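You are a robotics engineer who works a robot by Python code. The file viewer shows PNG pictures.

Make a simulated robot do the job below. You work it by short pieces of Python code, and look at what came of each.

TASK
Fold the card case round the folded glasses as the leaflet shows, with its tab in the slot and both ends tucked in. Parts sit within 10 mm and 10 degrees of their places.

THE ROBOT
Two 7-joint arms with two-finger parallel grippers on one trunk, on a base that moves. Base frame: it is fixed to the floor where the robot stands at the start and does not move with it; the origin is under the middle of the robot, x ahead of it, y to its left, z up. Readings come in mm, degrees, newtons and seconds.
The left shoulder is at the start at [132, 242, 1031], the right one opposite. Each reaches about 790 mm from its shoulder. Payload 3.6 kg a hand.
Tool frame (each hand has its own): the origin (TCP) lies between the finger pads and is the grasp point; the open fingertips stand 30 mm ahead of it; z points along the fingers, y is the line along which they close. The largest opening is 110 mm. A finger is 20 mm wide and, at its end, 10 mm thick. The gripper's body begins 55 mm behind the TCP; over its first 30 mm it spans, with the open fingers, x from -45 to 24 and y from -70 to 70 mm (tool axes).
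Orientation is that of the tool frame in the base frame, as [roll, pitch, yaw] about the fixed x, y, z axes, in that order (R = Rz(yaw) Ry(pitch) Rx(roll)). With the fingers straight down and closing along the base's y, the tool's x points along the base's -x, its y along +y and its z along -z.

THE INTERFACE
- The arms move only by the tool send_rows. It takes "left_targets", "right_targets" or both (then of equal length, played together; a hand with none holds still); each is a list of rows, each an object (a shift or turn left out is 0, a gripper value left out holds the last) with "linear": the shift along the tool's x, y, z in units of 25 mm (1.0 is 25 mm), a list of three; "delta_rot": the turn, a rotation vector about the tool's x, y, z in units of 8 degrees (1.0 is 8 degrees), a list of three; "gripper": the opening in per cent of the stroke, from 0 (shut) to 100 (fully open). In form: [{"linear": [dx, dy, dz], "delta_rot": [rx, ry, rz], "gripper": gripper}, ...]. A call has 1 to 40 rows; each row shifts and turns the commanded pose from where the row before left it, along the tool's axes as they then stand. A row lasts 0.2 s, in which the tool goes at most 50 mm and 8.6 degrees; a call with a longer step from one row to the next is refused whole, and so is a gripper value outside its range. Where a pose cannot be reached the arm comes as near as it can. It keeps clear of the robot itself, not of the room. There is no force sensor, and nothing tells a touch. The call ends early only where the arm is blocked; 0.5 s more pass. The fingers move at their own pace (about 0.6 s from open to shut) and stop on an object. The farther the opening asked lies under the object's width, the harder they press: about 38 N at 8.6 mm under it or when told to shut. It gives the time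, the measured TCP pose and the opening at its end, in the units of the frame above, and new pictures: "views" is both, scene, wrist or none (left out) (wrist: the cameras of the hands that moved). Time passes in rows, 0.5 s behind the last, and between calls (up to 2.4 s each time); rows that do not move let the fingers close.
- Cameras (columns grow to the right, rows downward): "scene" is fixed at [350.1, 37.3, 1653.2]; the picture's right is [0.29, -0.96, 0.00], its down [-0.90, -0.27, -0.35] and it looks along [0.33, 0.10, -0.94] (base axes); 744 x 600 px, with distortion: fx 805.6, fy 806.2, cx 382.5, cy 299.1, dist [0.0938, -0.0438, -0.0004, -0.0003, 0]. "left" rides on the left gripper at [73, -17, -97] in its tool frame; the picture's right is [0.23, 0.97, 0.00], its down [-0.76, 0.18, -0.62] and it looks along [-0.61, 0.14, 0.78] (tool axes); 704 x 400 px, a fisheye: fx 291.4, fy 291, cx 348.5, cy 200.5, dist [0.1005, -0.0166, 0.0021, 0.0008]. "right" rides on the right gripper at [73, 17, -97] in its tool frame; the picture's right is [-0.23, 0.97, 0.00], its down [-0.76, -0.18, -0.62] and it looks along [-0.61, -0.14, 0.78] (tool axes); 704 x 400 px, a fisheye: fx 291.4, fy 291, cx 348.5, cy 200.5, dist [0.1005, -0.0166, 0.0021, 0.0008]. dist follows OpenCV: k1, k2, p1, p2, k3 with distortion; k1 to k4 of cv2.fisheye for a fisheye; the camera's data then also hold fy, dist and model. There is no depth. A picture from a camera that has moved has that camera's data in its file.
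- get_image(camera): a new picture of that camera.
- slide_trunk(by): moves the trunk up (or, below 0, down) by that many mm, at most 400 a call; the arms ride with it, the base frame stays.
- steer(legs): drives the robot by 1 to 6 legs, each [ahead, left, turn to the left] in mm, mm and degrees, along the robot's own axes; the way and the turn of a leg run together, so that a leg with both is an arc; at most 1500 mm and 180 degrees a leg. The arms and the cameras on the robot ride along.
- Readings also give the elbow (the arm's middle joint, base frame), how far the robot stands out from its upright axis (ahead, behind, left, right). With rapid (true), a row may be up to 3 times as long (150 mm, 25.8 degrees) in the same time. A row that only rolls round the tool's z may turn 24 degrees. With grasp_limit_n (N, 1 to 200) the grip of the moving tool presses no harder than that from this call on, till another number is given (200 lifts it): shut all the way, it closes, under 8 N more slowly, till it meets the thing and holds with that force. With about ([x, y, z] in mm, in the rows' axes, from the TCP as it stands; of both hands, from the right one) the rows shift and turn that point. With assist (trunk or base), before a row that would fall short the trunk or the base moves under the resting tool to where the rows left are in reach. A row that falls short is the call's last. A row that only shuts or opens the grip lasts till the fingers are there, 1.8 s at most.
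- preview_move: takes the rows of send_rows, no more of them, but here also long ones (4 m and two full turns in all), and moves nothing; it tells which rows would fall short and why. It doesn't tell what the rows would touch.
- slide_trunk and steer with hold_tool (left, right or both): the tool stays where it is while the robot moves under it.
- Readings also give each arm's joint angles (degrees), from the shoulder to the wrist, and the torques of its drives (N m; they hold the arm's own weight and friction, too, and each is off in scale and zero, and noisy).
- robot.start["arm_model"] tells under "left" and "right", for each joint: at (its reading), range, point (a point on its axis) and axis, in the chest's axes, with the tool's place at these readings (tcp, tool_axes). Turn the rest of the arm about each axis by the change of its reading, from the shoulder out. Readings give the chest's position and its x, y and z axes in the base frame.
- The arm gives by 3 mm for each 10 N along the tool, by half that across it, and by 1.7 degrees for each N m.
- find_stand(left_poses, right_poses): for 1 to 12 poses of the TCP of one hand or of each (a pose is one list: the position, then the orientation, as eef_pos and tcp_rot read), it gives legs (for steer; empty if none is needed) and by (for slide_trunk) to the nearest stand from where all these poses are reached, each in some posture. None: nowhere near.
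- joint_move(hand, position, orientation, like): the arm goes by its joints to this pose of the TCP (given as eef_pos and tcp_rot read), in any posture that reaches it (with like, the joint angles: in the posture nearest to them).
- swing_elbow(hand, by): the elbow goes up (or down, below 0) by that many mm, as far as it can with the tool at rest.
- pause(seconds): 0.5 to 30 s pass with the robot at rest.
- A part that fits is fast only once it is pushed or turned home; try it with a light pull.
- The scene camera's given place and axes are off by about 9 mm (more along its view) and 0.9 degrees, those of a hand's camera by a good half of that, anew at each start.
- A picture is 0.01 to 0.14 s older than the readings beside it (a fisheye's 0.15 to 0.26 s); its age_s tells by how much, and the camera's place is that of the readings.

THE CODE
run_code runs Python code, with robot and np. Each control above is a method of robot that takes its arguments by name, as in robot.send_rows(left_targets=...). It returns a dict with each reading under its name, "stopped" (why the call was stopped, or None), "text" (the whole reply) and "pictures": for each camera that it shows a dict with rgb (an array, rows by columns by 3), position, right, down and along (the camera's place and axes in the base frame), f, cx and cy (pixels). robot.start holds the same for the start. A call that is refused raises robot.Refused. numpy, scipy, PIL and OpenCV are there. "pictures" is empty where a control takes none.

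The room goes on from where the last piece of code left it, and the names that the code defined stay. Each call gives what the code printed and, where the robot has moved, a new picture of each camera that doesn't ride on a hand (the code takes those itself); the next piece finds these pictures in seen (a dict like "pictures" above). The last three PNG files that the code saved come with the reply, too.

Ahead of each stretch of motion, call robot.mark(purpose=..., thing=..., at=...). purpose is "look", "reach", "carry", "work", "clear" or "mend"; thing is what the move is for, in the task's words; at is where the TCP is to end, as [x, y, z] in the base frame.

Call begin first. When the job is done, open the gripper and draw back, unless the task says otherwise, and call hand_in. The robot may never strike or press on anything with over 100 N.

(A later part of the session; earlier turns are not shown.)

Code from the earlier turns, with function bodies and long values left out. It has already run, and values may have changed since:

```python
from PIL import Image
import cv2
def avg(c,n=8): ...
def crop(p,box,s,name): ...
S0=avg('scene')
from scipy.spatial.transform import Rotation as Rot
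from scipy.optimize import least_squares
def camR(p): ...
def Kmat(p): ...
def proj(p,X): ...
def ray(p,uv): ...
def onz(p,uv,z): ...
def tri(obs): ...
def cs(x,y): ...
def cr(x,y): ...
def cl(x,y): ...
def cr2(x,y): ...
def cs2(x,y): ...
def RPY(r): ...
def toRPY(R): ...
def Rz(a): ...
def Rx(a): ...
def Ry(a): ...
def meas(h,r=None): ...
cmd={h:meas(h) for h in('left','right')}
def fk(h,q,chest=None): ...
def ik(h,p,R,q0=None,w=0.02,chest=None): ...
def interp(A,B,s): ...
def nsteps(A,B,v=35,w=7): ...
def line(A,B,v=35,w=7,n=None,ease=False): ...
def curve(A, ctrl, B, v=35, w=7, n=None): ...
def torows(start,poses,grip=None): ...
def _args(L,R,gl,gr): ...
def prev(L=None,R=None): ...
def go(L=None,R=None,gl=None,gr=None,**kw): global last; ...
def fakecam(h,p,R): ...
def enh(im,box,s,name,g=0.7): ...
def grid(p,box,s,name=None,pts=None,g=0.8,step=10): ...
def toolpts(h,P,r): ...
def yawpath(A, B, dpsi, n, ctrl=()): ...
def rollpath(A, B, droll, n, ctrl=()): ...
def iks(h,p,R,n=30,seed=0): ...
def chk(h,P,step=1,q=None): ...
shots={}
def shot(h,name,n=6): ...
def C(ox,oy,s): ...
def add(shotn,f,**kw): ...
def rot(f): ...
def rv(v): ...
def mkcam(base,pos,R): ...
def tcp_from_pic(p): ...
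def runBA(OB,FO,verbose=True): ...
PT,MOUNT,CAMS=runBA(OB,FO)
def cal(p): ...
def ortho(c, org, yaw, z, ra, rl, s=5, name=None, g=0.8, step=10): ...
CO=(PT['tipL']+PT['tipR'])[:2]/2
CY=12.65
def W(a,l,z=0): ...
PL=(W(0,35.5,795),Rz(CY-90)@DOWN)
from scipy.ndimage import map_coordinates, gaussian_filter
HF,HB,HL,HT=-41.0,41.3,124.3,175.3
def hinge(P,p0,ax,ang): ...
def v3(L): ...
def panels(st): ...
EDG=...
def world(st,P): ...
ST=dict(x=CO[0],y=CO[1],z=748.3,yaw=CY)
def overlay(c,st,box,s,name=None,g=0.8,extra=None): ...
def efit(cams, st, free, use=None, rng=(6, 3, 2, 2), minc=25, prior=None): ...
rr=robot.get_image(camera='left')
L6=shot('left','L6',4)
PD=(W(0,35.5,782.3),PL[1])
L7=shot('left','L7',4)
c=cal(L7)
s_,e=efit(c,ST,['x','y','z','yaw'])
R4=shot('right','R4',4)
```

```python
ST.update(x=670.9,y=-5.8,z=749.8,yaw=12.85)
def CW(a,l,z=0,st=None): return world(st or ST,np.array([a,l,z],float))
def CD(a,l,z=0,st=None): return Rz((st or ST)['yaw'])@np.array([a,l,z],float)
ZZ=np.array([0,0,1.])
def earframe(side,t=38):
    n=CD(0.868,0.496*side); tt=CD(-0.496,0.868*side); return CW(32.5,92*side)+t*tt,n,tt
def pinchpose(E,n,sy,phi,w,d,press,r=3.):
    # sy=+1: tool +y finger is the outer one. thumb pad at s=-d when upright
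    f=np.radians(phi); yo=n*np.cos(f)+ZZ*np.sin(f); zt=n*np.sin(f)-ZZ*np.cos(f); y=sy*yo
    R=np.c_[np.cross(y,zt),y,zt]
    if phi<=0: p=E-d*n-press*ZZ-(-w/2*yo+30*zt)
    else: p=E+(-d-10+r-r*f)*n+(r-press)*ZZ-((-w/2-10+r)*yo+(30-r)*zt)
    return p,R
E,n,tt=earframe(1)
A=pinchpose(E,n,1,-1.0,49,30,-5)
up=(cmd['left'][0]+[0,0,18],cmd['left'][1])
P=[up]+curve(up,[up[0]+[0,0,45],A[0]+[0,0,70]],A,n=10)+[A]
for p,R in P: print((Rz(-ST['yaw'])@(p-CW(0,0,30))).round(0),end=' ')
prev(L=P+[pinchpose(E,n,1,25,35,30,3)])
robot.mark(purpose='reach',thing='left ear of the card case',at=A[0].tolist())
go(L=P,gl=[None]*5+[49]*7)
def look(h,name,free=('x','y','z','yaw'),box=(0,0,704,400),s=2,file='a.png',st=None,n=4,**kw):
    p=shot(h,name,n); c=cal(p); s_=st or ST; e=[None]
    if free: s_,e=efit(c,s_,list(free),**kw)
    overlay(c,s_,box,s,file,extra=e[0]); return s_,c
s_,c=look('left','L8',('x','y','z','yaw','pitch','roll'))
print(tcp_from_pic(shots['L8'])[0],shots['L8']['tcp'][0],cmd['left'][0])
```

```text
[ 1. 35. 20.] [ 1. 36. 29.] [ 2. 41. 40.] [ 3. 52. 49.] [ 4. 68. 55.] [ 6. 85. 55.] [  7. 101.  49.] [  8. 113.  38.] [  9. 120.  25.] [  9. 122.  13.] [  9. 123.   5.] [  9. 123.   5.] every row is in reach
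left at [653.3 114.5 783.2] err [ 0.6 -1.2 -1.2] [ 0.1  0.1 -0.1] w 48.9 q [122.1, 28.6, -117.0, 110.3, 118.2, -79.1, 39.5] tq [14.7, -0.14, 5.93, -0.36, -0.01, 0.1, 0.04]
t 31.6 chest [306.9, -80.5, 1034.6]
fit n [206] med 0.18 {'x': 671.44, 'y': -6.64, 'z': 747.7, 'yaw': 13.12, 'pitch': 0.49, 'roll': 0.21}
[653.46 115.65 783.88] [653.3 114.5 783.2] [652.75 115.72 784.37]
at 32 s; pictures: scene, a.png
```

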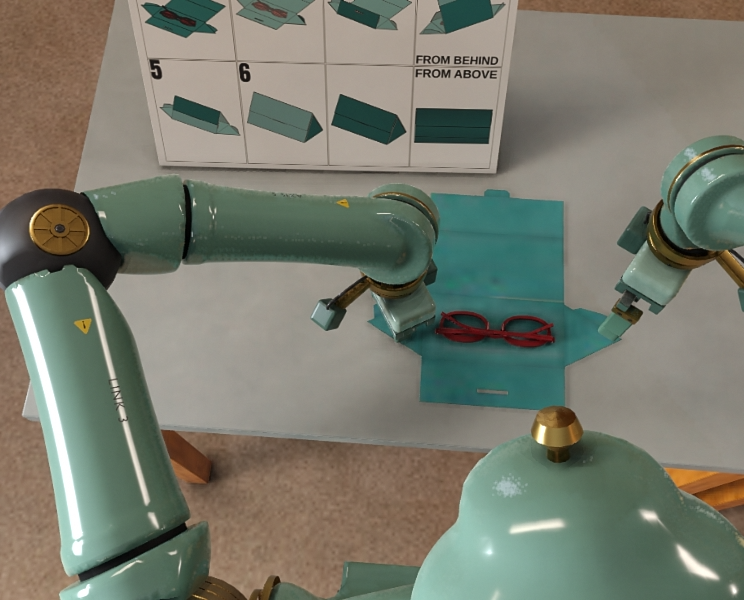

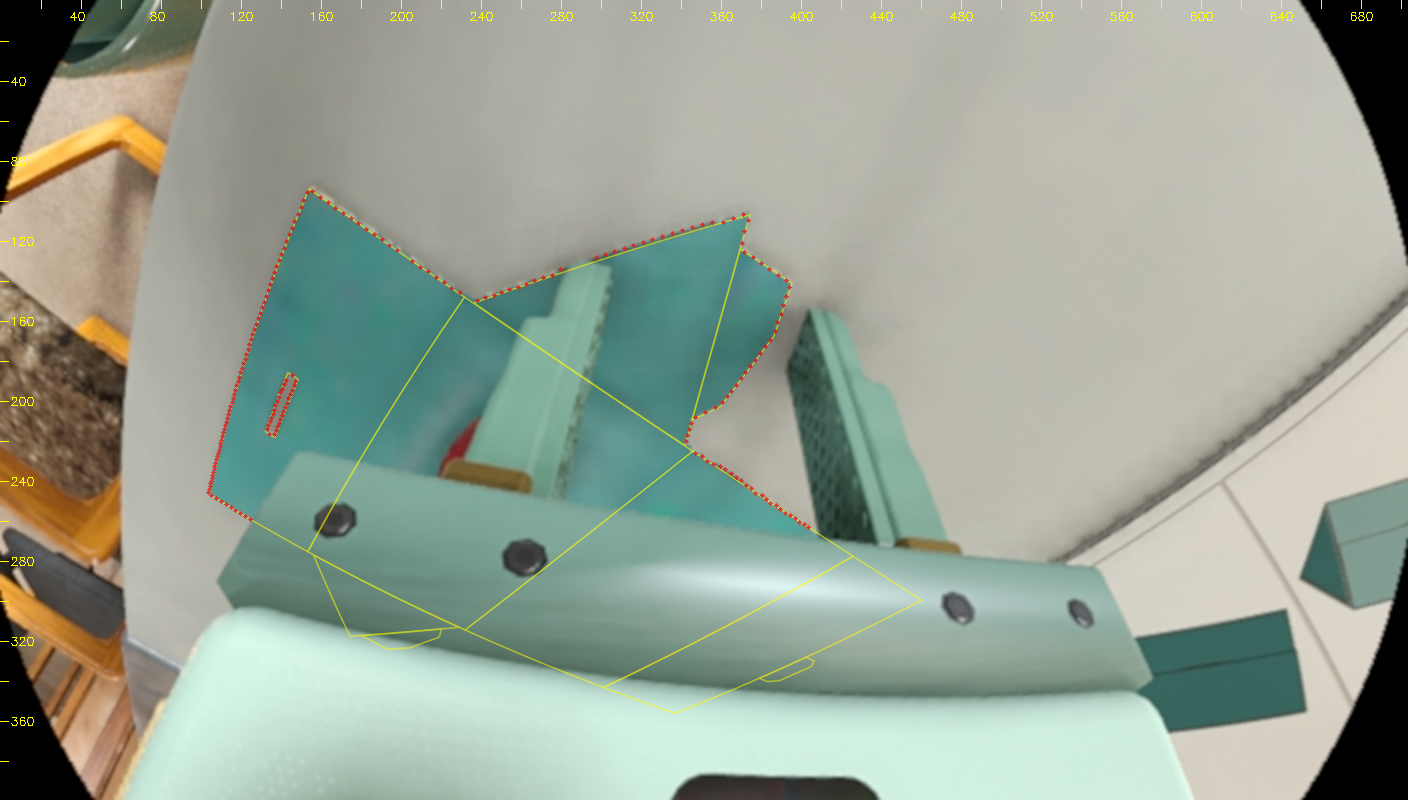

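```python
s_,e=efit(c,ST,['x','y','z','yaw'])
def rel(h,name,s_):
    # card state in the frame of the commanded pose
    p=shots[name]; a,R=interp(tcp_from_pic(p),p['tcp'],0.5); d=p['cmd'][0]-a
    o=dict(s_); o['x']+=d[0]; o['y']+=d[1]; o['z']+=d[2]; return o
ST=rel('left','L8',s_); print(ST)
E,n,tt=earframe(1)
B=pinchpose(E,n,1,-1.0,49,30,3.5)
robot.mark(purpose='work',thing='left ear of the card case',at=B[0].tolist())
go(L=line(cmd['left'],B,n=3,ease=True)+[B]*4,gl=[None]*4+[36]*3,grasp_limit_n=5)
s_,c=look('left','L9',box=(220,80,480,280),s=5)
print(tcp_from_pic(shots['L9'])[0],shots['L9']['tcp'][0],cmd['left'][0])
```

```text
fit n [205] med 0.26 {'x': 671.4, 'y': -6.43, 'z': 748.42, 'yaw': 13.27}
{'x': np.float64(670.7730069206136), 'y': np.float64(-5.781765519516835), 'z': np.float64(749.246014963896), 'yaw': np.float64(13.27152872381095)}
left at [654.2 115.7 781.1] err [2.5 0.1 5.8] [-0.3  0.  -0.2] w 46.8 q [121.6, 29.0, -116.9, 110.2, 117.8, -78.6, 39.2] tq [8.89, -1.39, 1.91, 0.04, 0.04, 0.09, 0.07]
t 37.9 chest [305.9, -81.6, 1035.1]
fit n [198] med 0.22 {'x': 672.76, 'y': -6.42, 'z': 750.11, 'yaw': 12.92}
[653.3  115.26 781.67] [654.2 115.7 781.1] [651.73 115.6  775.31]
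at 39 s; pictures: scene, a.png
```

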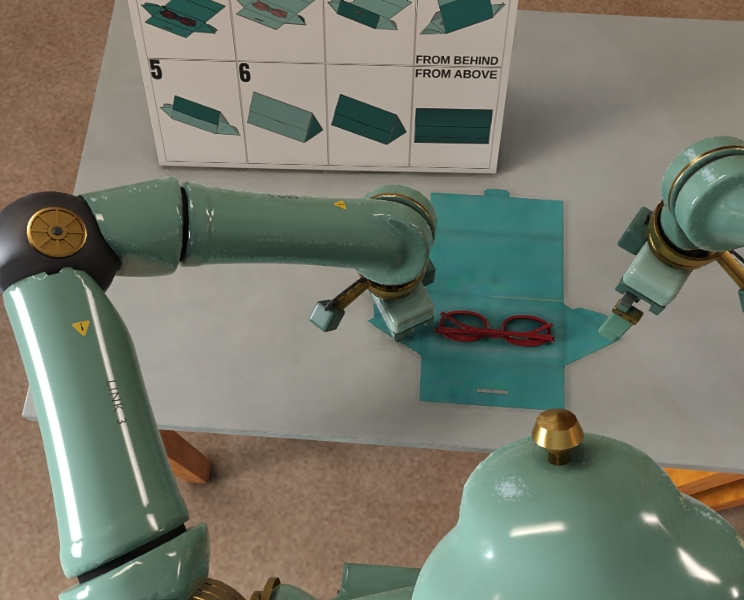

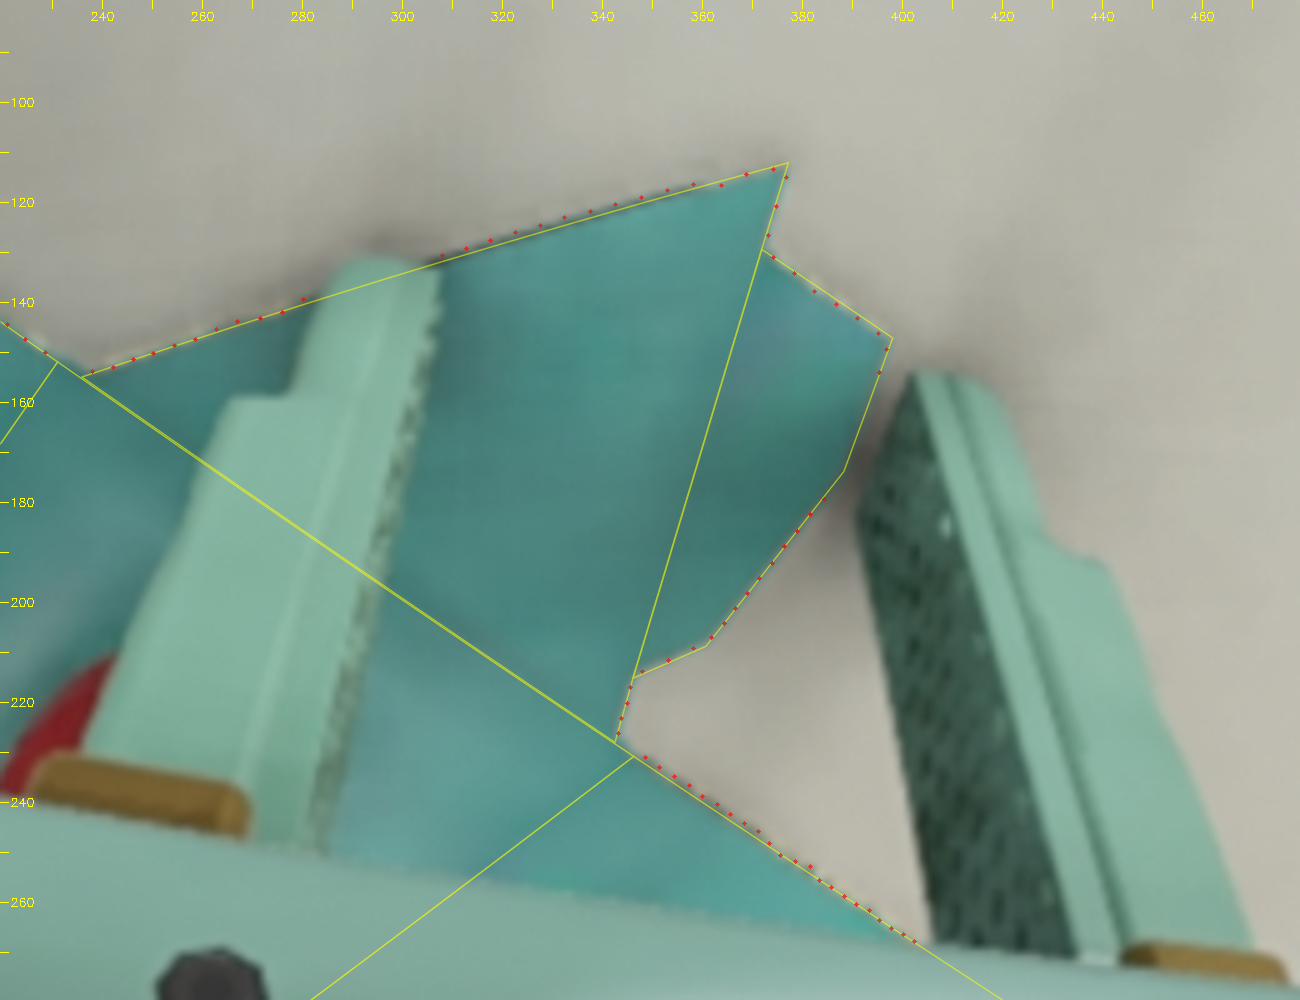

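```python
ST['z']+=2.6
E,n,tt=earframe(1)
B=pinchpose(E,n,1,-0.8,46,30,3.3)
go(L=[B]*3)
s_,c=look('left','L10',box=(220,80,480,280),s=5)
print(tcp_from_pic(shots['L10'])[0],shots['L10']['tcp'][0],cmd['left'][0])
```

```text
left at [651.6 115.2 779.5] err [1.  0.7 1.3] [ 0.1 -0.2 -0.1] w 44.0 q [121.9, 28.8, -117.1, 110.8, 117.2, -78.6, 40.2] tq [9.72, -1.99, 3.29, 0.86, 0.53, 0.41, 0.06]
t 41.2 chest [306.4, -81.2, 1035.0]
fit n [195] med 0.21 {'x': 672.77, 'y': -5.95, 'z': 748.94, 'yaw': 12.92}
[653.24 114.64 781.59] [651.6 115.2 779.5] [650.56 114.51 778.22]
at 42 s; pictures: scene, a.png
```

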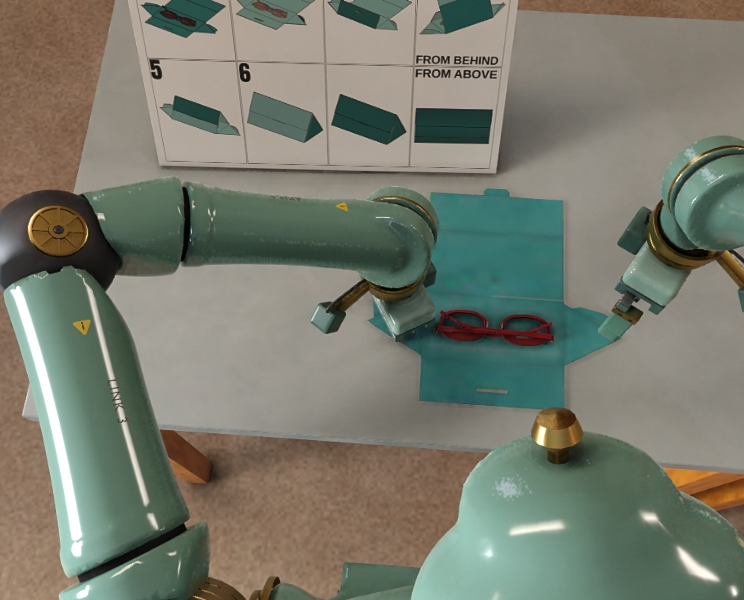

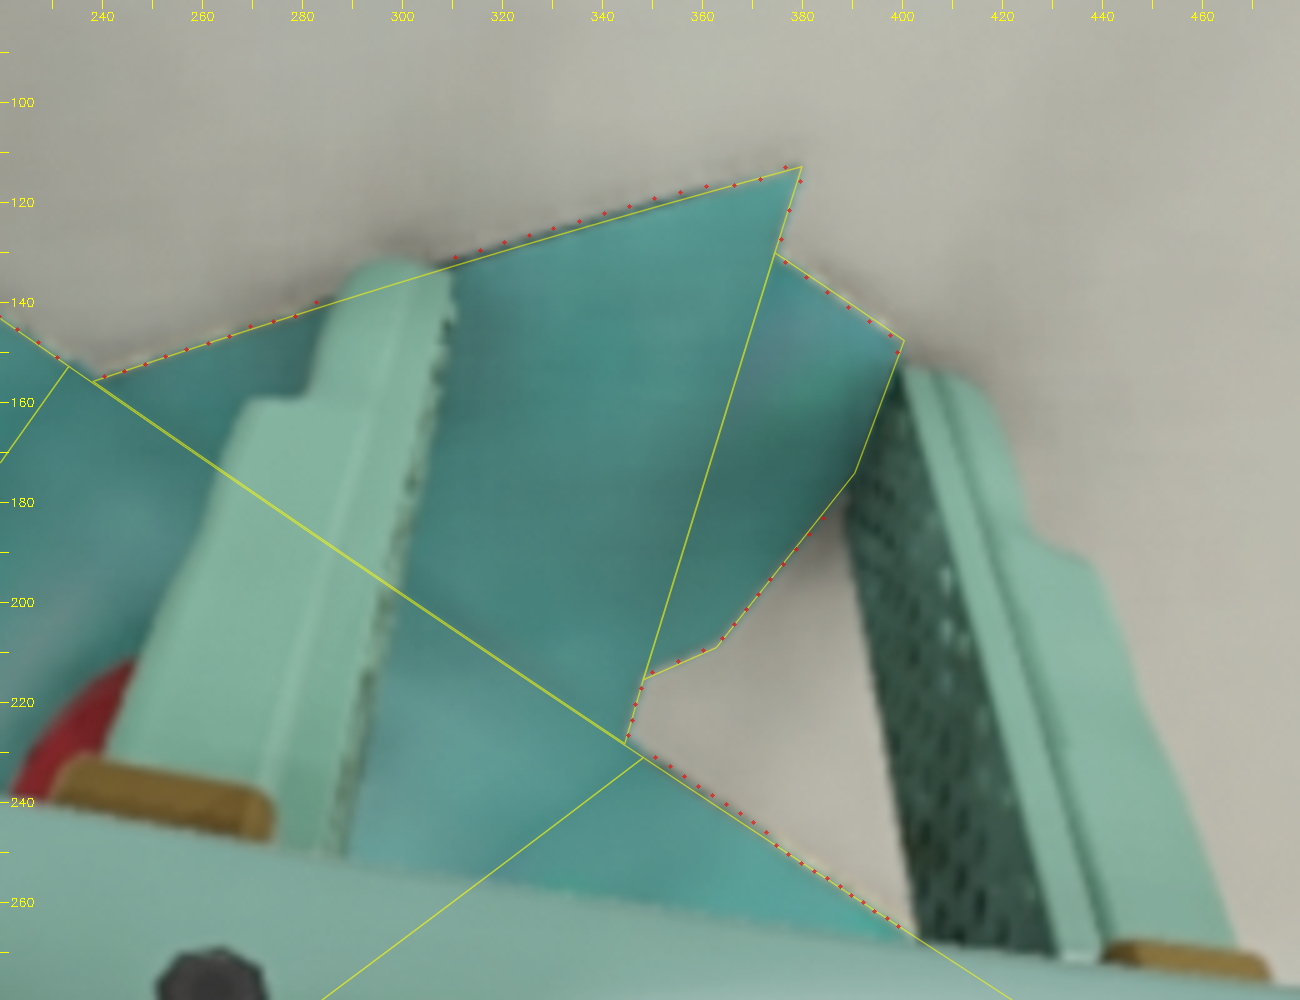

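```python
def cal(p):
    if 'hand' not in p:
        c=dict(CAMS['S']); c['rgb']=p['rgb']; return c
    a,R=tcp_from_pic(p); t,Rm=MOUNT[p['hand']]; return mkcam(p,a+R@t,R@Rm)
def rel(h,name,s_):
    p=shots[name]; a,R=tcp_from_pic(p); d=p['cmd'][0]-a
    o=dict(s_); o['x']+=d[0]; o['y']+=d[1]; o['z']+=d[2]; return o
def wexp(phi,w0,L):
    D=w0-L+8; f=np.radians(max(phi,0)); x=np.arcsin(min(1,D*np.sin(f)/L)); return D*np.cos(f)+L*np.cos(x)-8, np.degrees(f+x)
P=[pinchpose(E,n,1,ph,wexp(ph,44,15.4)[0],29,3.3) for ph in(0,1,2.5,4.5,7,9.5,12)]
print(wexp(12,44,15.4))
go(L=P+[P[-1]])
s_,c=look('left','L11',('x','y','z','yaw','earL','endL'),box=(220,80,480,280),s=5,st={**ST,'z':750.3,'x':672.7,'yaw':12.9,'earL':40})
print(tcp_from_pic(shots['L11'])[0],cmd['left'][0])
```

```text
(np.float64(41.18879720724166), np.float64(41.61225190447116))
left at [644.3 107.9 785.9] err [ 0.1 -0.7  2.2] [-0.3 -0.1  0.1] w 36.2 q [126.1, 23.5, -121.7, 118.0, 105.3, -79.3, 56.4] tq [10.68, -1.31, 3.08, 0.18, 0.36, 0.13, -0.01]
t 45.5 chest [304.5, -81.5, 1038.1]
fit n [168] med 0.24 {'x': 674.66, 'y': -4.39, 'z': 748.13, 'yaw': 12.72, 'earL': 15.64, 'endL': -0.81}
[645.7  109.17 785.58] [644.22 108.6  783.69]
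at 46 s; pictures: scene, a.png
```

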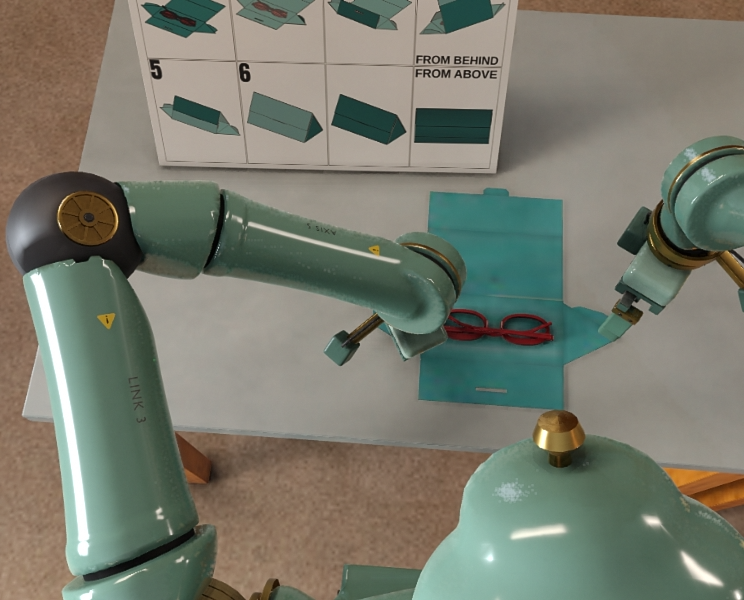

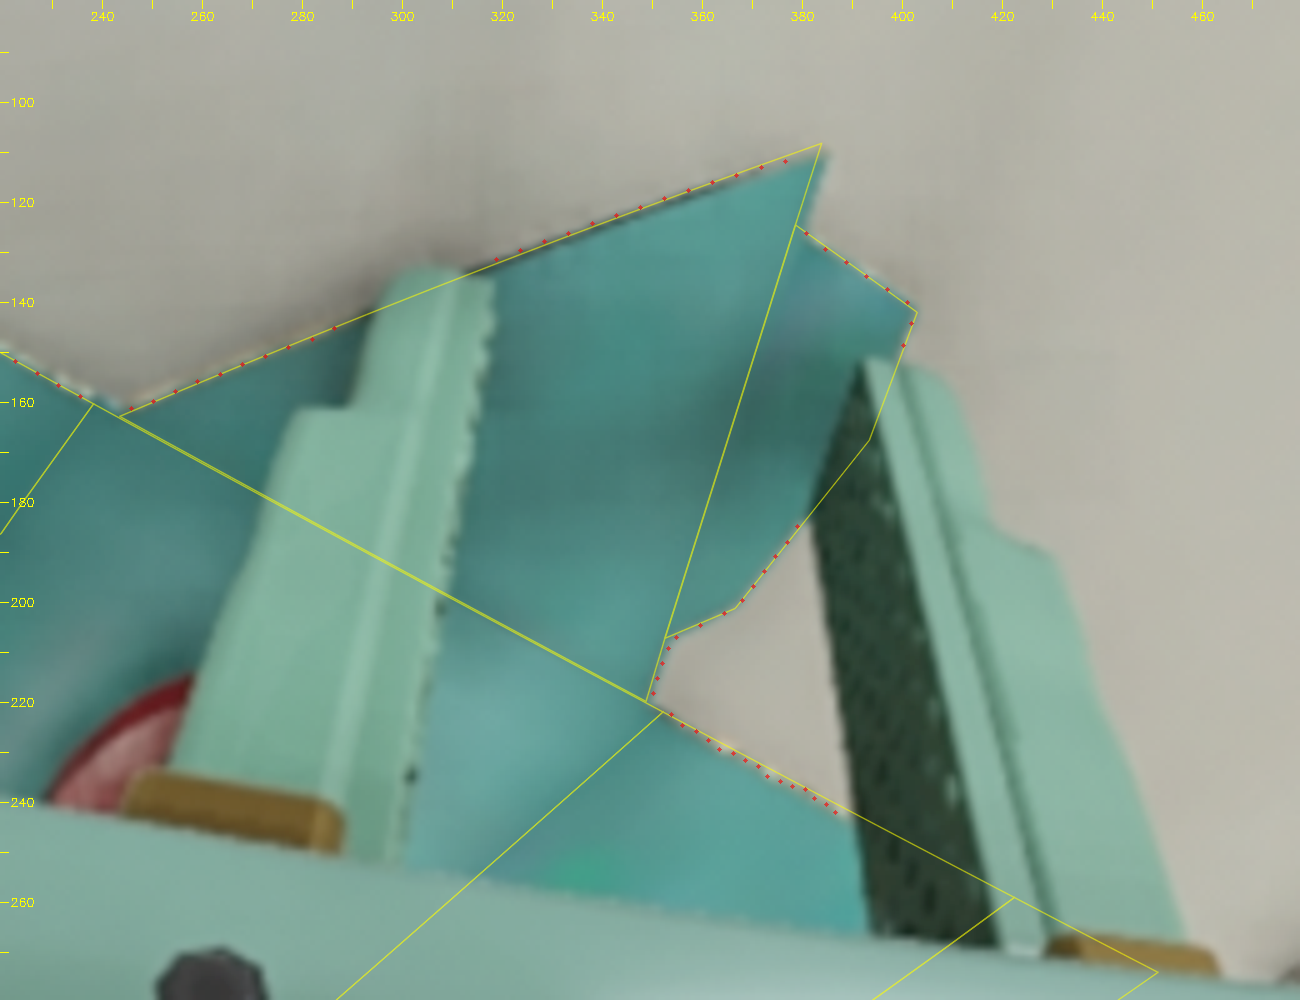

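```python
b={**ST,'z':750.3,'x':674,'y':-4.5,'yaw':12.8,'earL':0,'endL':0}
s1,e=efit(c,b,['x','y','z','yaw','earL'])
s2,e=efit(c,s1,['x','y','z','yaw','earL','pitch','roll'])
overlay(c,s2,(220,80,480,280),5,'a.png',extra=e[0])
for nm in('L8','L9','L10'):
    efit(cal(shots[nm]),b,['x','y','z','yaw','earL','pitch','roll'])
Image.fromarray(np.hstack([grid(shots[k],(355,100,425,220),8) for k in('L9','L10','L11')])).save('b.png')
```

```text
fit n [168] med 0.22 {'x': 674.65, 'y': -4.3, 'z': 748.13, 'yaw': 12.78, 'earL': 13.24}
fit n [184] med 0.14 {'x': 674.43, 'y': -4.32, 'z': 747.4, 'yaw': 12.78, 'earL': 3.34, 'pitch': -0.76, 'roll': 1.01}
fit n [206] med 0.16 {'x': 671.5, 'y': -6.21, 'z': 747.86, 'yaw': 13.14, 'earL': 3.77, 'pitch': 0.45, 'roll': 0.16}
fit n [200] med 0.17 {'x': 672.27, 'y': -6.84, 'z': 749.58, 'yaw': 12.8, 'earL': 4.18, 'pitch': 0.42, 'roll': 0.2}
fit n [192] med 0.15 {'x': 673.5, 'y': -6.4, 'z': 749.34, 'yaw': 12.82, 'earL': 4.11, 'pitch': 0.26, 'roll': 0.22}
at 46 s; pictures: a.png, b.png
```

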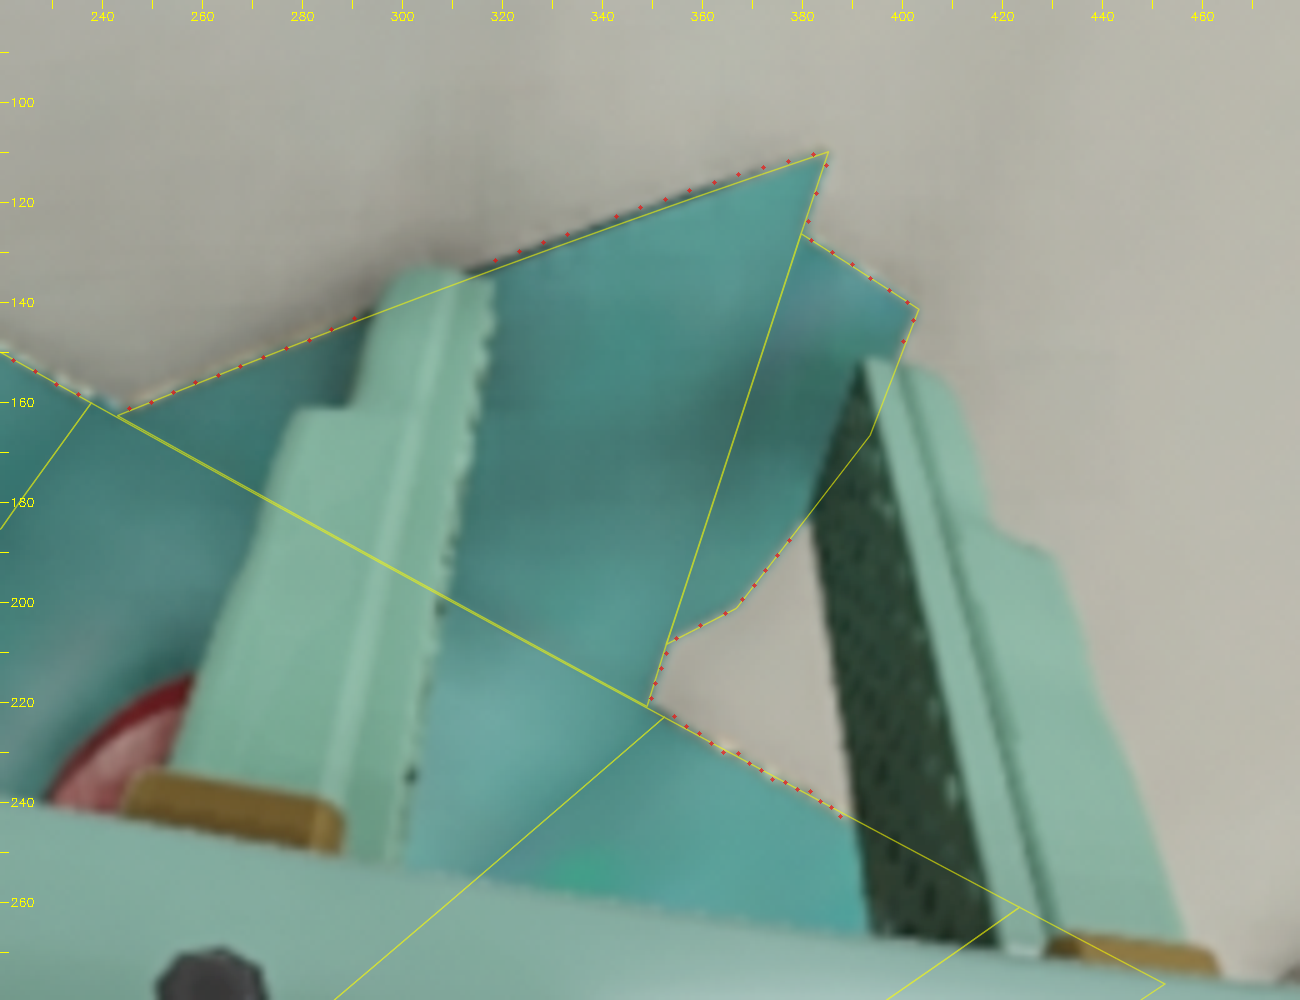

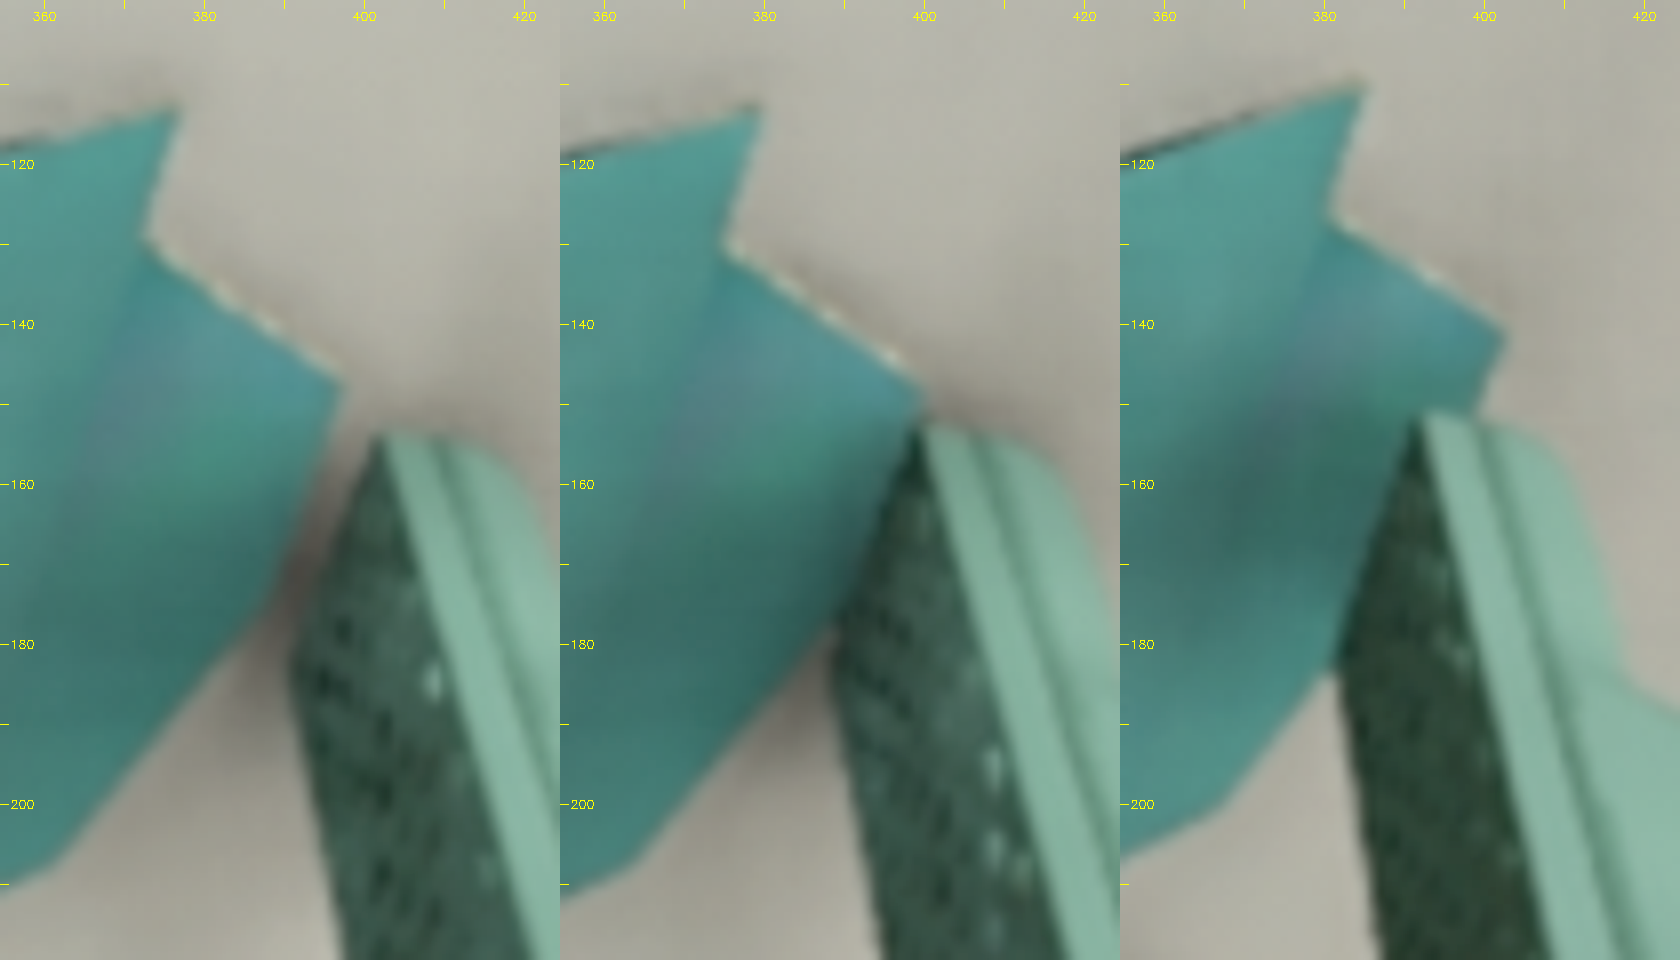

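```python
ST['x'],ST['y'],ST['yaw']=674.0,-5.0,12.8
E,n,tt=earframe(1,40)
A=pinchpose(E,n,1,-1.3,49,29,-2)
robot.mark(purpose='mend',thing='left ear of the card case',at=A[0].tolist())
m=(cmd['left'][0]+[0,0,6],cmd['left'][1])
go(L=[m]+line(m,A,n=3)+[A]*2,gl=[None,50,50,50])
s_,c=look('left','L12',('x','y','z','yaw','pitch','roll'),box=(220,80,480,280),s=5,st={**ST,'z':750})
s_,e=efit(c,s_,['x','y','z','yaw'])
print(tcp_from_pic(shots['L12'])[0],cmd['left'][0],np.degrees(Rot.from_matrix(tcp_from_pic(shots['L12'])[1]@cmd['left'][1].T).as_rotvec()))
R5=shot('right','R5',3); efit(cal(R4),{**ST,'z':749},['x','y','z','yaw']); efit(cal(R5),{**ST,'z':749},['x','y','z','yaw']);
```

```text
left at [654.  118.5 782.9] err [-1.5 -0.3 -0.4] [0.2 0.1 0.1] w 49.8 q [121.9, 28.8, -117.7, 109.6, 118.3, -78.3, 38.0] tq [14.71, -1.17, 5.93, -0.71, 0.02, 0.03, 0.1]
t 46.9 chest [305.0, -81.1, 1038.0]
fit n [206] med 0.16 {'x': 669.83, 'y': -7.54, 'z': 751.21, 'yaw': 13.75, 'pitch': 0.32, 'roll': 0.21}
fit n [209] med 0.17 {'x': 669.82, 'y': -7.52, 'z': 751.21, 'yaw': 13.75}
[653.64 118.88 784.74] [655.45 118.79 783.28] [ 0.08 -0.05  0.12]
fit n [268] med 0.1 {'x': 671.27, 'y': -4.63, 'z': 749.33, 'yaw': 12.95}
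fit n [276] med 0.09 {'x': 669.78, 'y': -5.59, 'z': 749.53, 'yaw': 13.81}
at 47 s; pictures: scene, a.png
```

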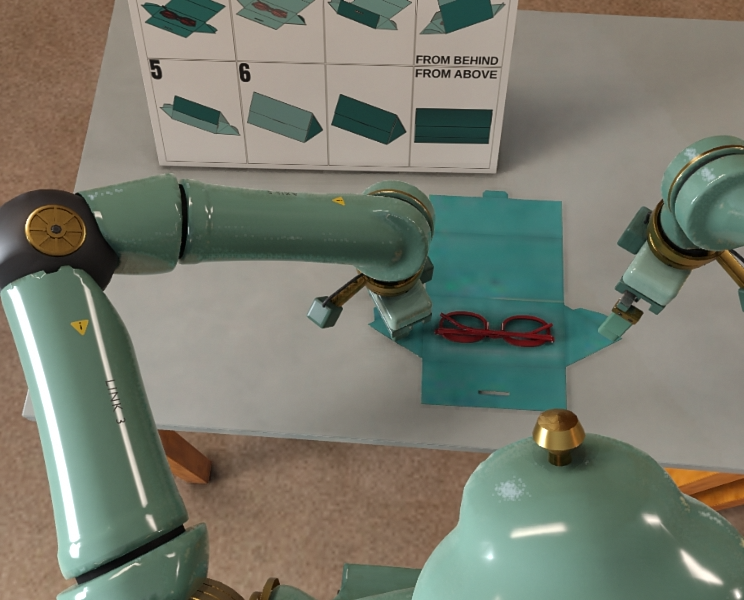

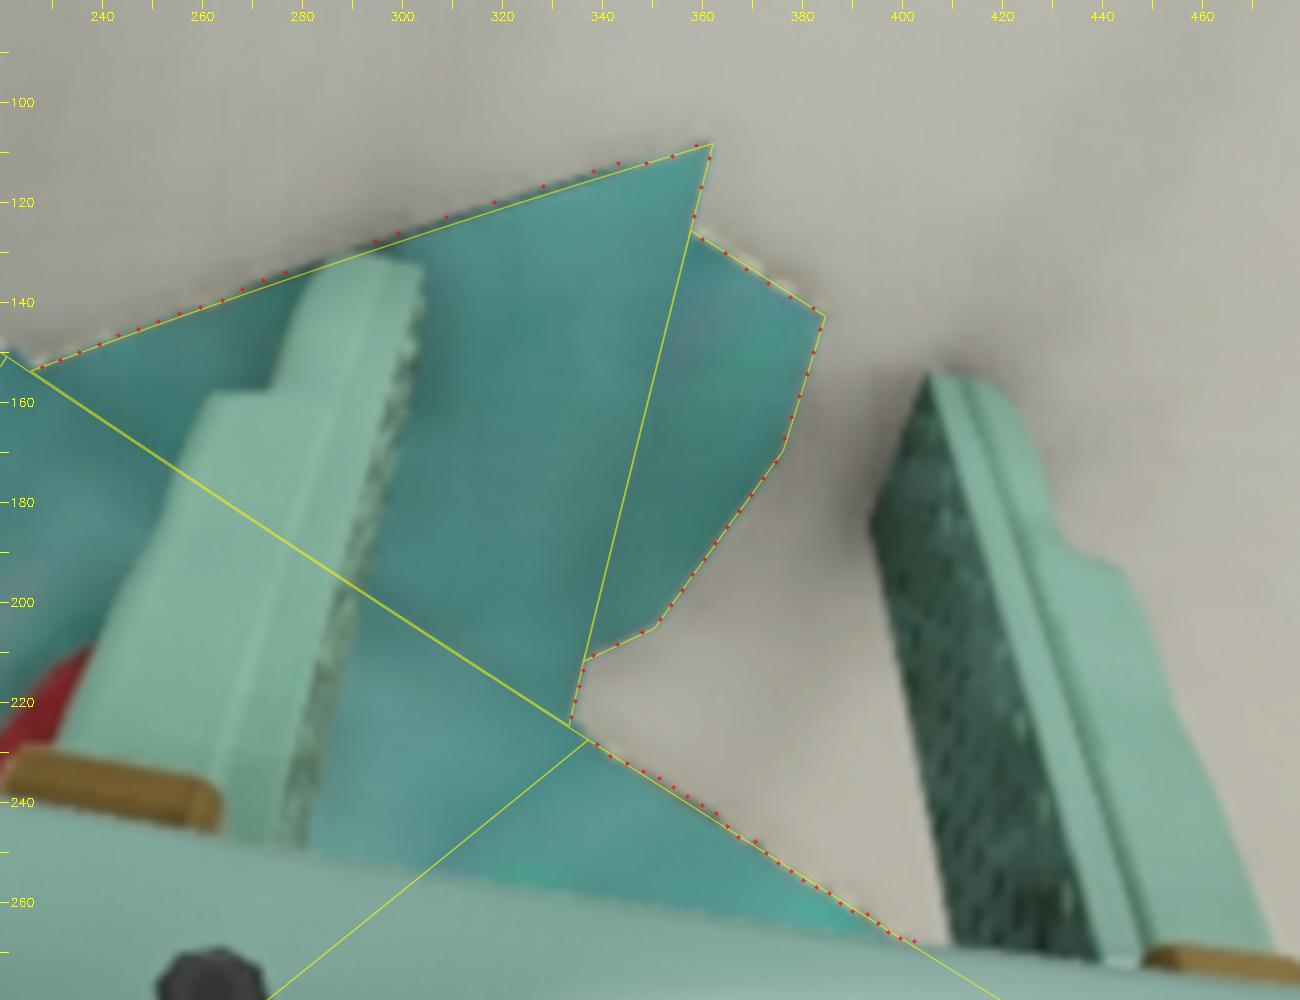

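```python
ST=rel('left','L12',s_); ST['z']+=1.4; ST.pop('pitch',0); ST.pop('roll',0); print(ST)
E,n,tt=earframe(1,40)
A=pinchpose(E,n,1,-1.3,46.5,28.5,-1.5); B=pinchpose(E,n,1,-1.3,46.5,28.5,3.0)
sh=lambda P,v:(P[0]+v,P[1])
robot.mark(purpose='work',thing='left ear of the card case',at=B[0].tolist())
go(L=[A,A,B,B,sh(B,-1.0*n),sh(B,-2.2*n),sh(B,-2.3*n)],gl=[46.5,None,None,None,38],grasp_limit_n=5)
s_,c=look('left','L13',('x','y','z','yaw','pitch','roll'),box=(220,80,480,280),s=5,st={**ST,'z':750})
print(tcp_from_pic(shots['L13'])[0],cmd['left'][0],np.degrees(Rot.from_matrix(tcp_from_pic(shots['L13'])[1]@cmd['left'][1].T).as_rotvec()))
def fingers(name,s_,side=1):
    p=shots[name]; a,R=tcp_from_pic(p); w=p['w']
    Rc=Rz(s_['yaw'])@Ry(s_.get('pitch',0))@Rx(s_.get('roll',0)); o=np.array([s_['x'],s_['y'],s_['z']])
    for sy in(-1,1):
        for sx in(-1,1):
            q=Rc.T@(a+R@[sx*10,sy*w/2,30]-o); d=q-[32.5,92*side,0]
            print(sy,sx,'card',q.round(2),'s,t',round(d@[.868,.496*side,0],2),round(d@[-.496,.868*side,0],1))
fingers('L10',efit(cal(shots['L10']),{**b,'x':673.5,'y':-6.4},['x','y','z','yaw','pitch','roll'])[0]); fingers('L13',s_)
```

```text
{'x': np.float64(671.6352918119712), 'y': np.float64(-7.615147330647651), 'z': np.float64(751.1606548853728), 'yaw': np.float64(13.751669994917588)}
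left at [650.2 113.3 780.4] err [ 1.4 -0.5  2.8] [-0.1  0.1 -0.1] w 42.2 q [121.7, 28.5, -117.8, 110.4, 117.6, -77.6, 39.8] tq [10.12, -1.99, 3.09, 1.28, 0.53, 0.6, 0.13]
t 48.4 chest [304.7, -81.1, 1038.0]
fit n [194] med 0.18 {'x': 671.76, 'y': -5.83, 'z': 750.05, 'yaw': 13.68, 'pitch': 0.1, 'roll': 0.18}
[650.77 115.45 781.84] [648.82 113.75 777.63] [-0.12 -0.01 -0.16]
fit n [191] med 0.16 {'x': 673.51, 'y': -6.28, 'z': 749.52, 'yaw': 12.81, 'pitch': 0.21, 'roll': 0.27}
-1 -1 card [ -7.23 102.53   1.81] s,t -29.26 28.8
-1 1 card [-17.25 119.84   1.65] s,t -29.37 48.8
1 -1 card [ 30.85 124.56   1.4 ] s,t 14.72 29.1
1 1 card [ 20.84 141.87   1.24] s,t 14.61 49.1
-1 -1 card [ -5.7  103.29   2.  ] s,t -27.56 28.7
-1 1 card [-15.6  120.67   1.89] s,t -27.53 48.7
1 -1 card [ 30.96 124.16   0.98] s,t 14.62 28.7
1 1 card [ 21.07 141.54   0.88] s,t 14.65 48.7
at 48 s; pictures: scene, a.png
```

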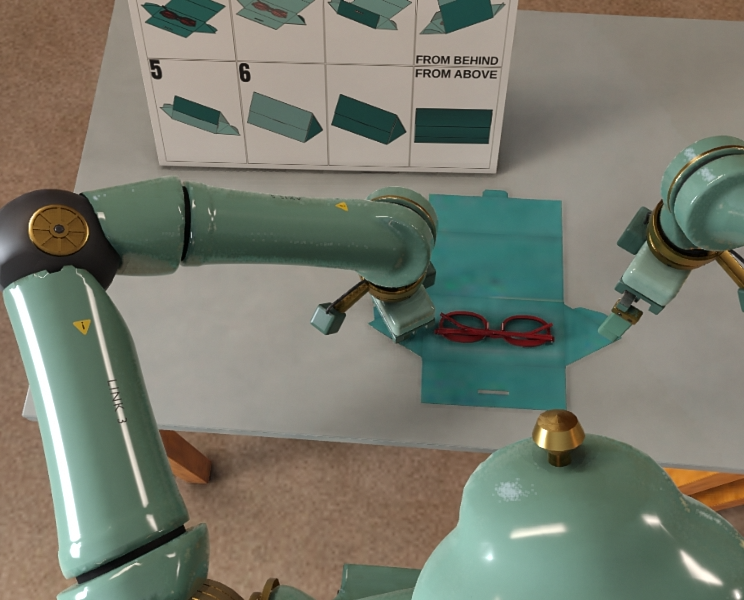

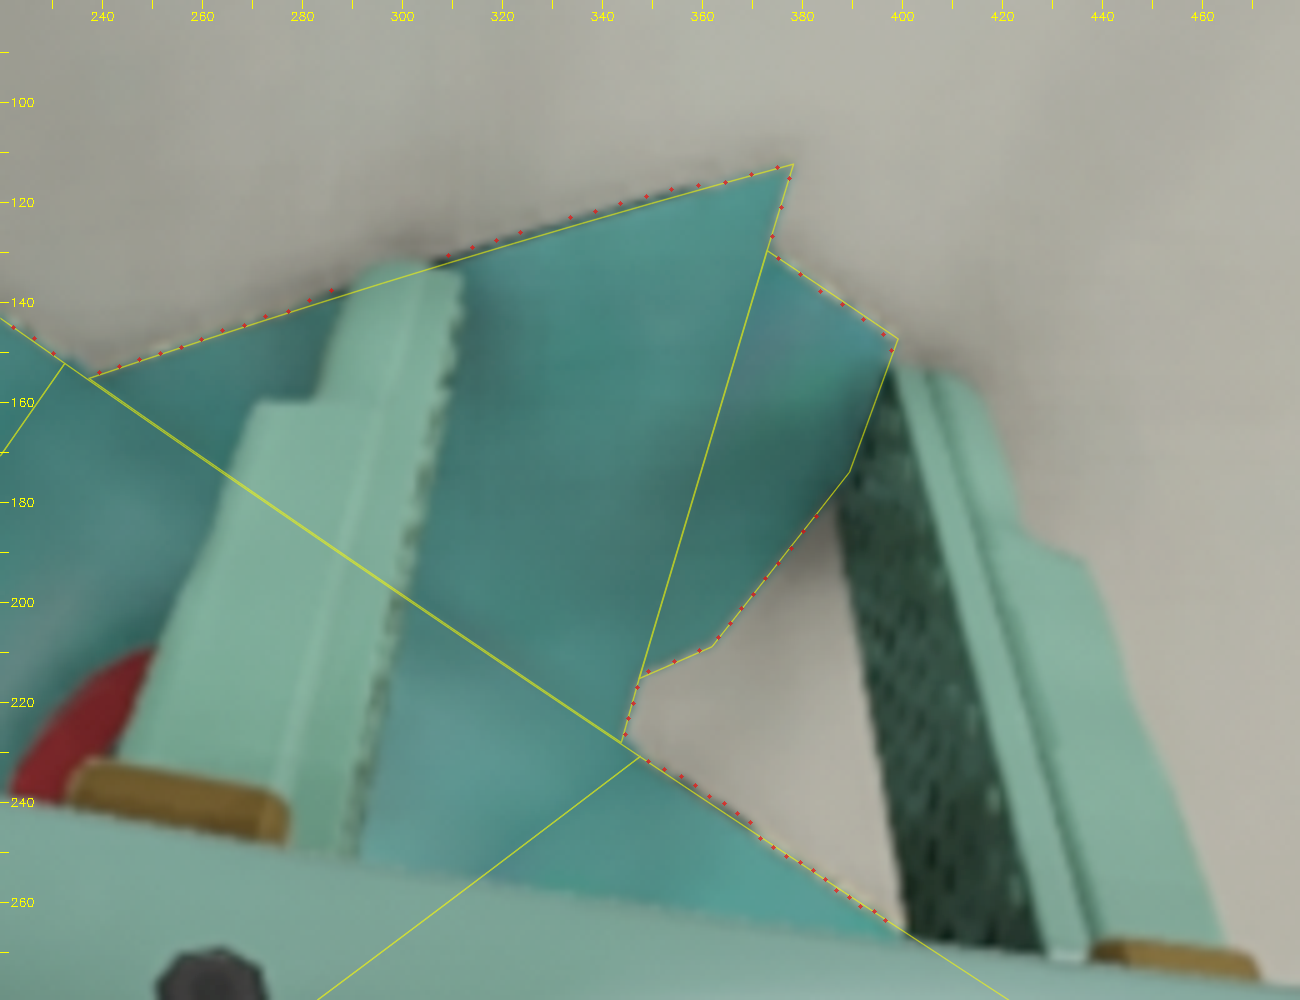

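```python
phs=(-0.3,1.5,4,7,10,12)
P=[sh(pinchpose(E,n,1,ph,wexp(ph,42.2,15.4)[0],26.4,3.3),-(2.4+0.25*i)*n) for i,ph in enumerate(phs)]
print(P[0][0],cmd['left'][0])
go(L=P+[P[-1]]*2,gl=[33])
s_,c=look('left','L14',('x','y','z','yaw','pitch','roll','earL'),box=(220,80,480,280),s=5,st={**ST,'z':750,'earL':20})
fingers('L14',s_)
```

```text
[648.34 113.29 777.75] [648.82 113.75 777.63]
left at [641.4 106.  785.6] err [-0.  -0.7  2.8] [-0.3 -0.1 -0.1] w 33.4 q [126.5, 23.0, -121.9, 118.7, 105.2, -79.3, 58.0] tq [10.96, -1.43, 3.67, 0.4, 0.34, 0.35, 0.01]
t 50.5 chest [304.8, -81.2, 1038.0]
fit n [181] med 0.12 {'x': 672.38, 'y': -6.25, 'z': 750.01, 'yaw': 13.68, 'pitch': 0.28, 'roll': 0.18, 'earL': 0.84}
-1 -1 card [ -6.23 103.18   3.53] s,t -28.07 28.9
-1 1 card [-16.15 120.54   3.29] s,t -28.07 48.9
1 -1 card [ 22.08 119.45  10.57] s,t 4.57 29.0
1 1 card [ 12.15 136.81  10.34] s,t 4.57 49.0
at 51 s; pictures: scene, a.png
```

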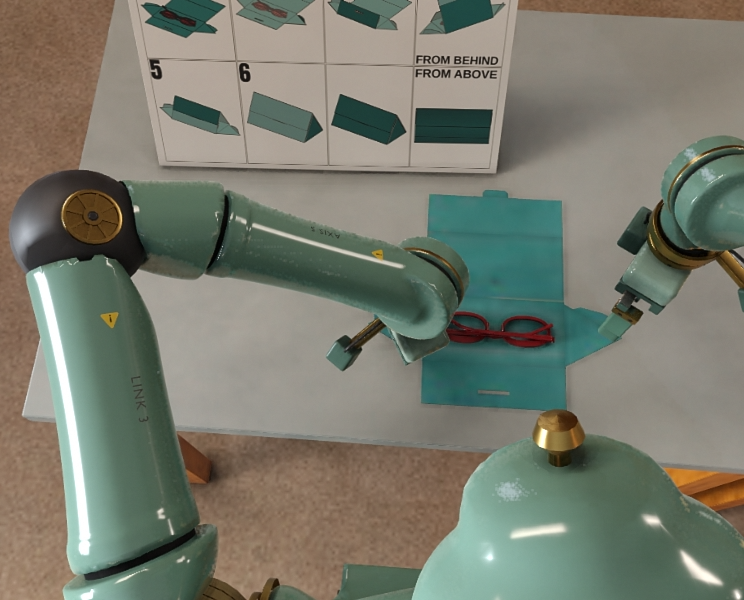

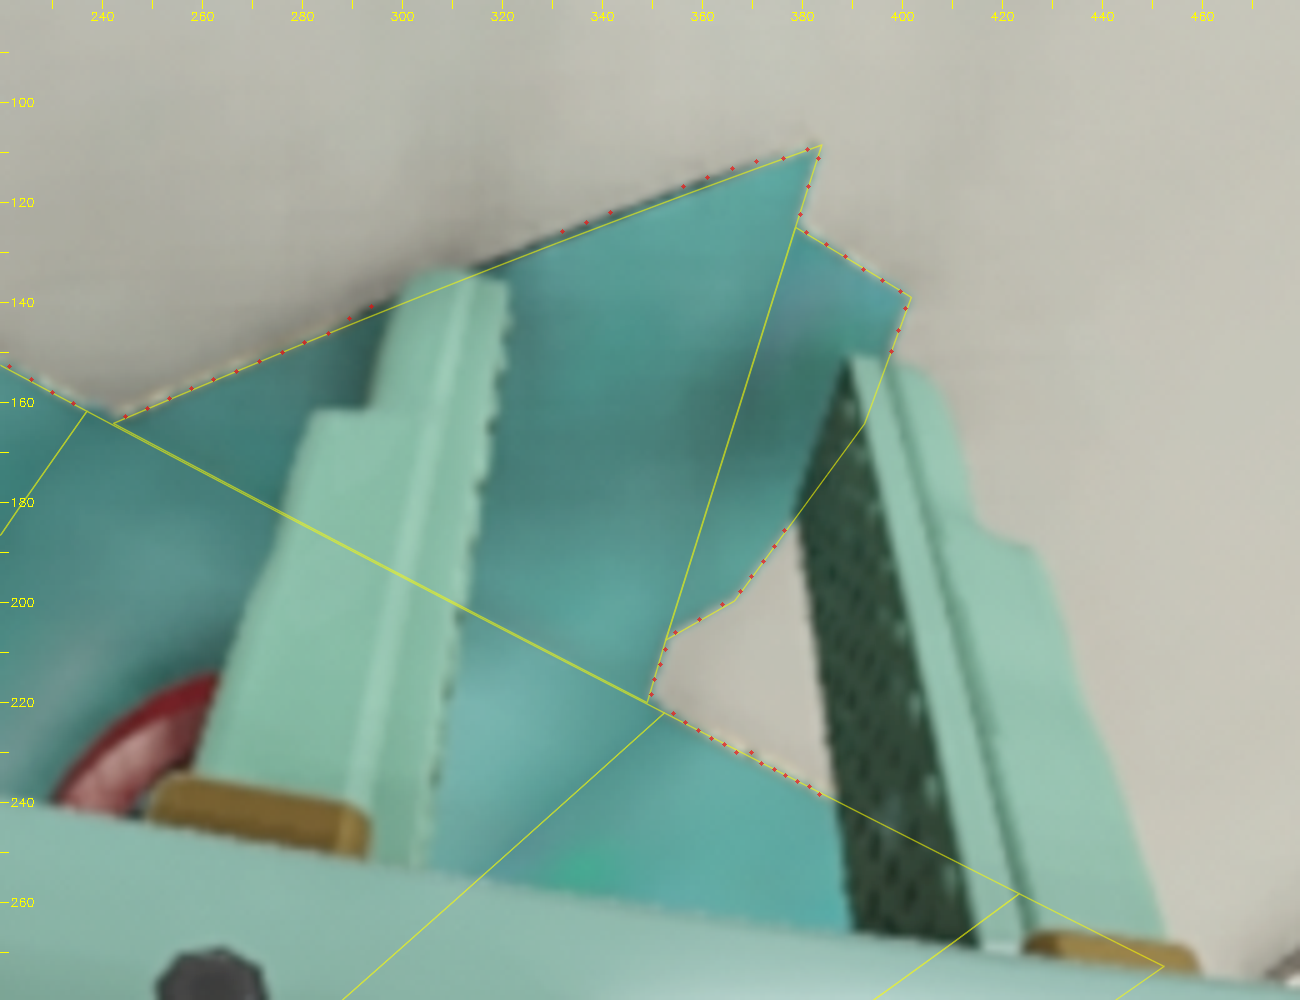

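```python
def jac(h,q):
    p0,R0_,_=fk(h,q); J=np.zeros((6,7))
    for i in range(7):
        q2=np.array(q,float); q2[i]+=0.01; p,R,_=fk(h,q2)
        J[:3,i]=((p+30*R[:,2])-(p0+30*R0_[:,2]))/np.radians(0.01)/1000; J[3:,i]=Rot.from_matrix(R@R0_.T).as_rotvec()/np.radians(0.01)
    return J
free=np.mean([[14.7,-0.14,5.93,-0.36,-0.01,0.1,0.04],[14.71,-1.17,5.93,-0.71,0.02,0.03,0.1]],0)
J=jac('left',[121.7,28.5,-117.8,110.4,117.6,-77.6,39.8]); print(J[:3].round(3))
Wt=1/np.array([.5,.5,.4,.4,.12,.12,.1])
for nm,tq in dict(L9=[8.89,-1.39,1.91,0.04,0.04,0.09,0.07],L10=[9.72,-1.99,3.29,0.86,0.53,0.41,0.06],L13=[10.12,-1.99,3.09,1.28,0.53,0.6,0.13]).items():
    F=np.linalg.lstsq(J[:3].T*Wt[:,None],(np.array(tq)-free)*Wt,rcond=None)[0]
    print(nm,'force by hand n,t,z',(F@n).round(1),(F@tt).round(1),F[2].round(1),'res',(J[:3].T@F-(np.array(tq)-free)).round(2))
S=avg('scene',3)
ortho(cal(S0),(ST['x'],ST['y']),ST['yaw'],749,(-200,260),(-420,520),1.6,'a.png',step=50);
```

```text
[[ 0.27  0.06  0.17 -0.34 -0.18  0.01 -0.  ]
 [ 0.06  0.31 -0.28 -0.16 -0.09 -0.19 -0.  ]
 [ 0.36  0.03  0.28 -0.03  0.    0.    0.  ]]
L9 force by hand n,t,z -0.6 -0.2 -15.2 res [ 0.21  0.09 -0.17  0.06 -0.    0.03  0.  ]
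L10 force by hand n,t,z -3.1 -0.3 -11.2 res [ 0.24  0.16 -0.21  0.02  0.01  0.04  0.01]
L13 force by hand n,t,z -3.5 -0.8 -11.3 res [-0.22 -0.03  0.14 -0.32  0.05 -0.02 -0.06]
at 51 s; pictures: a.png
```

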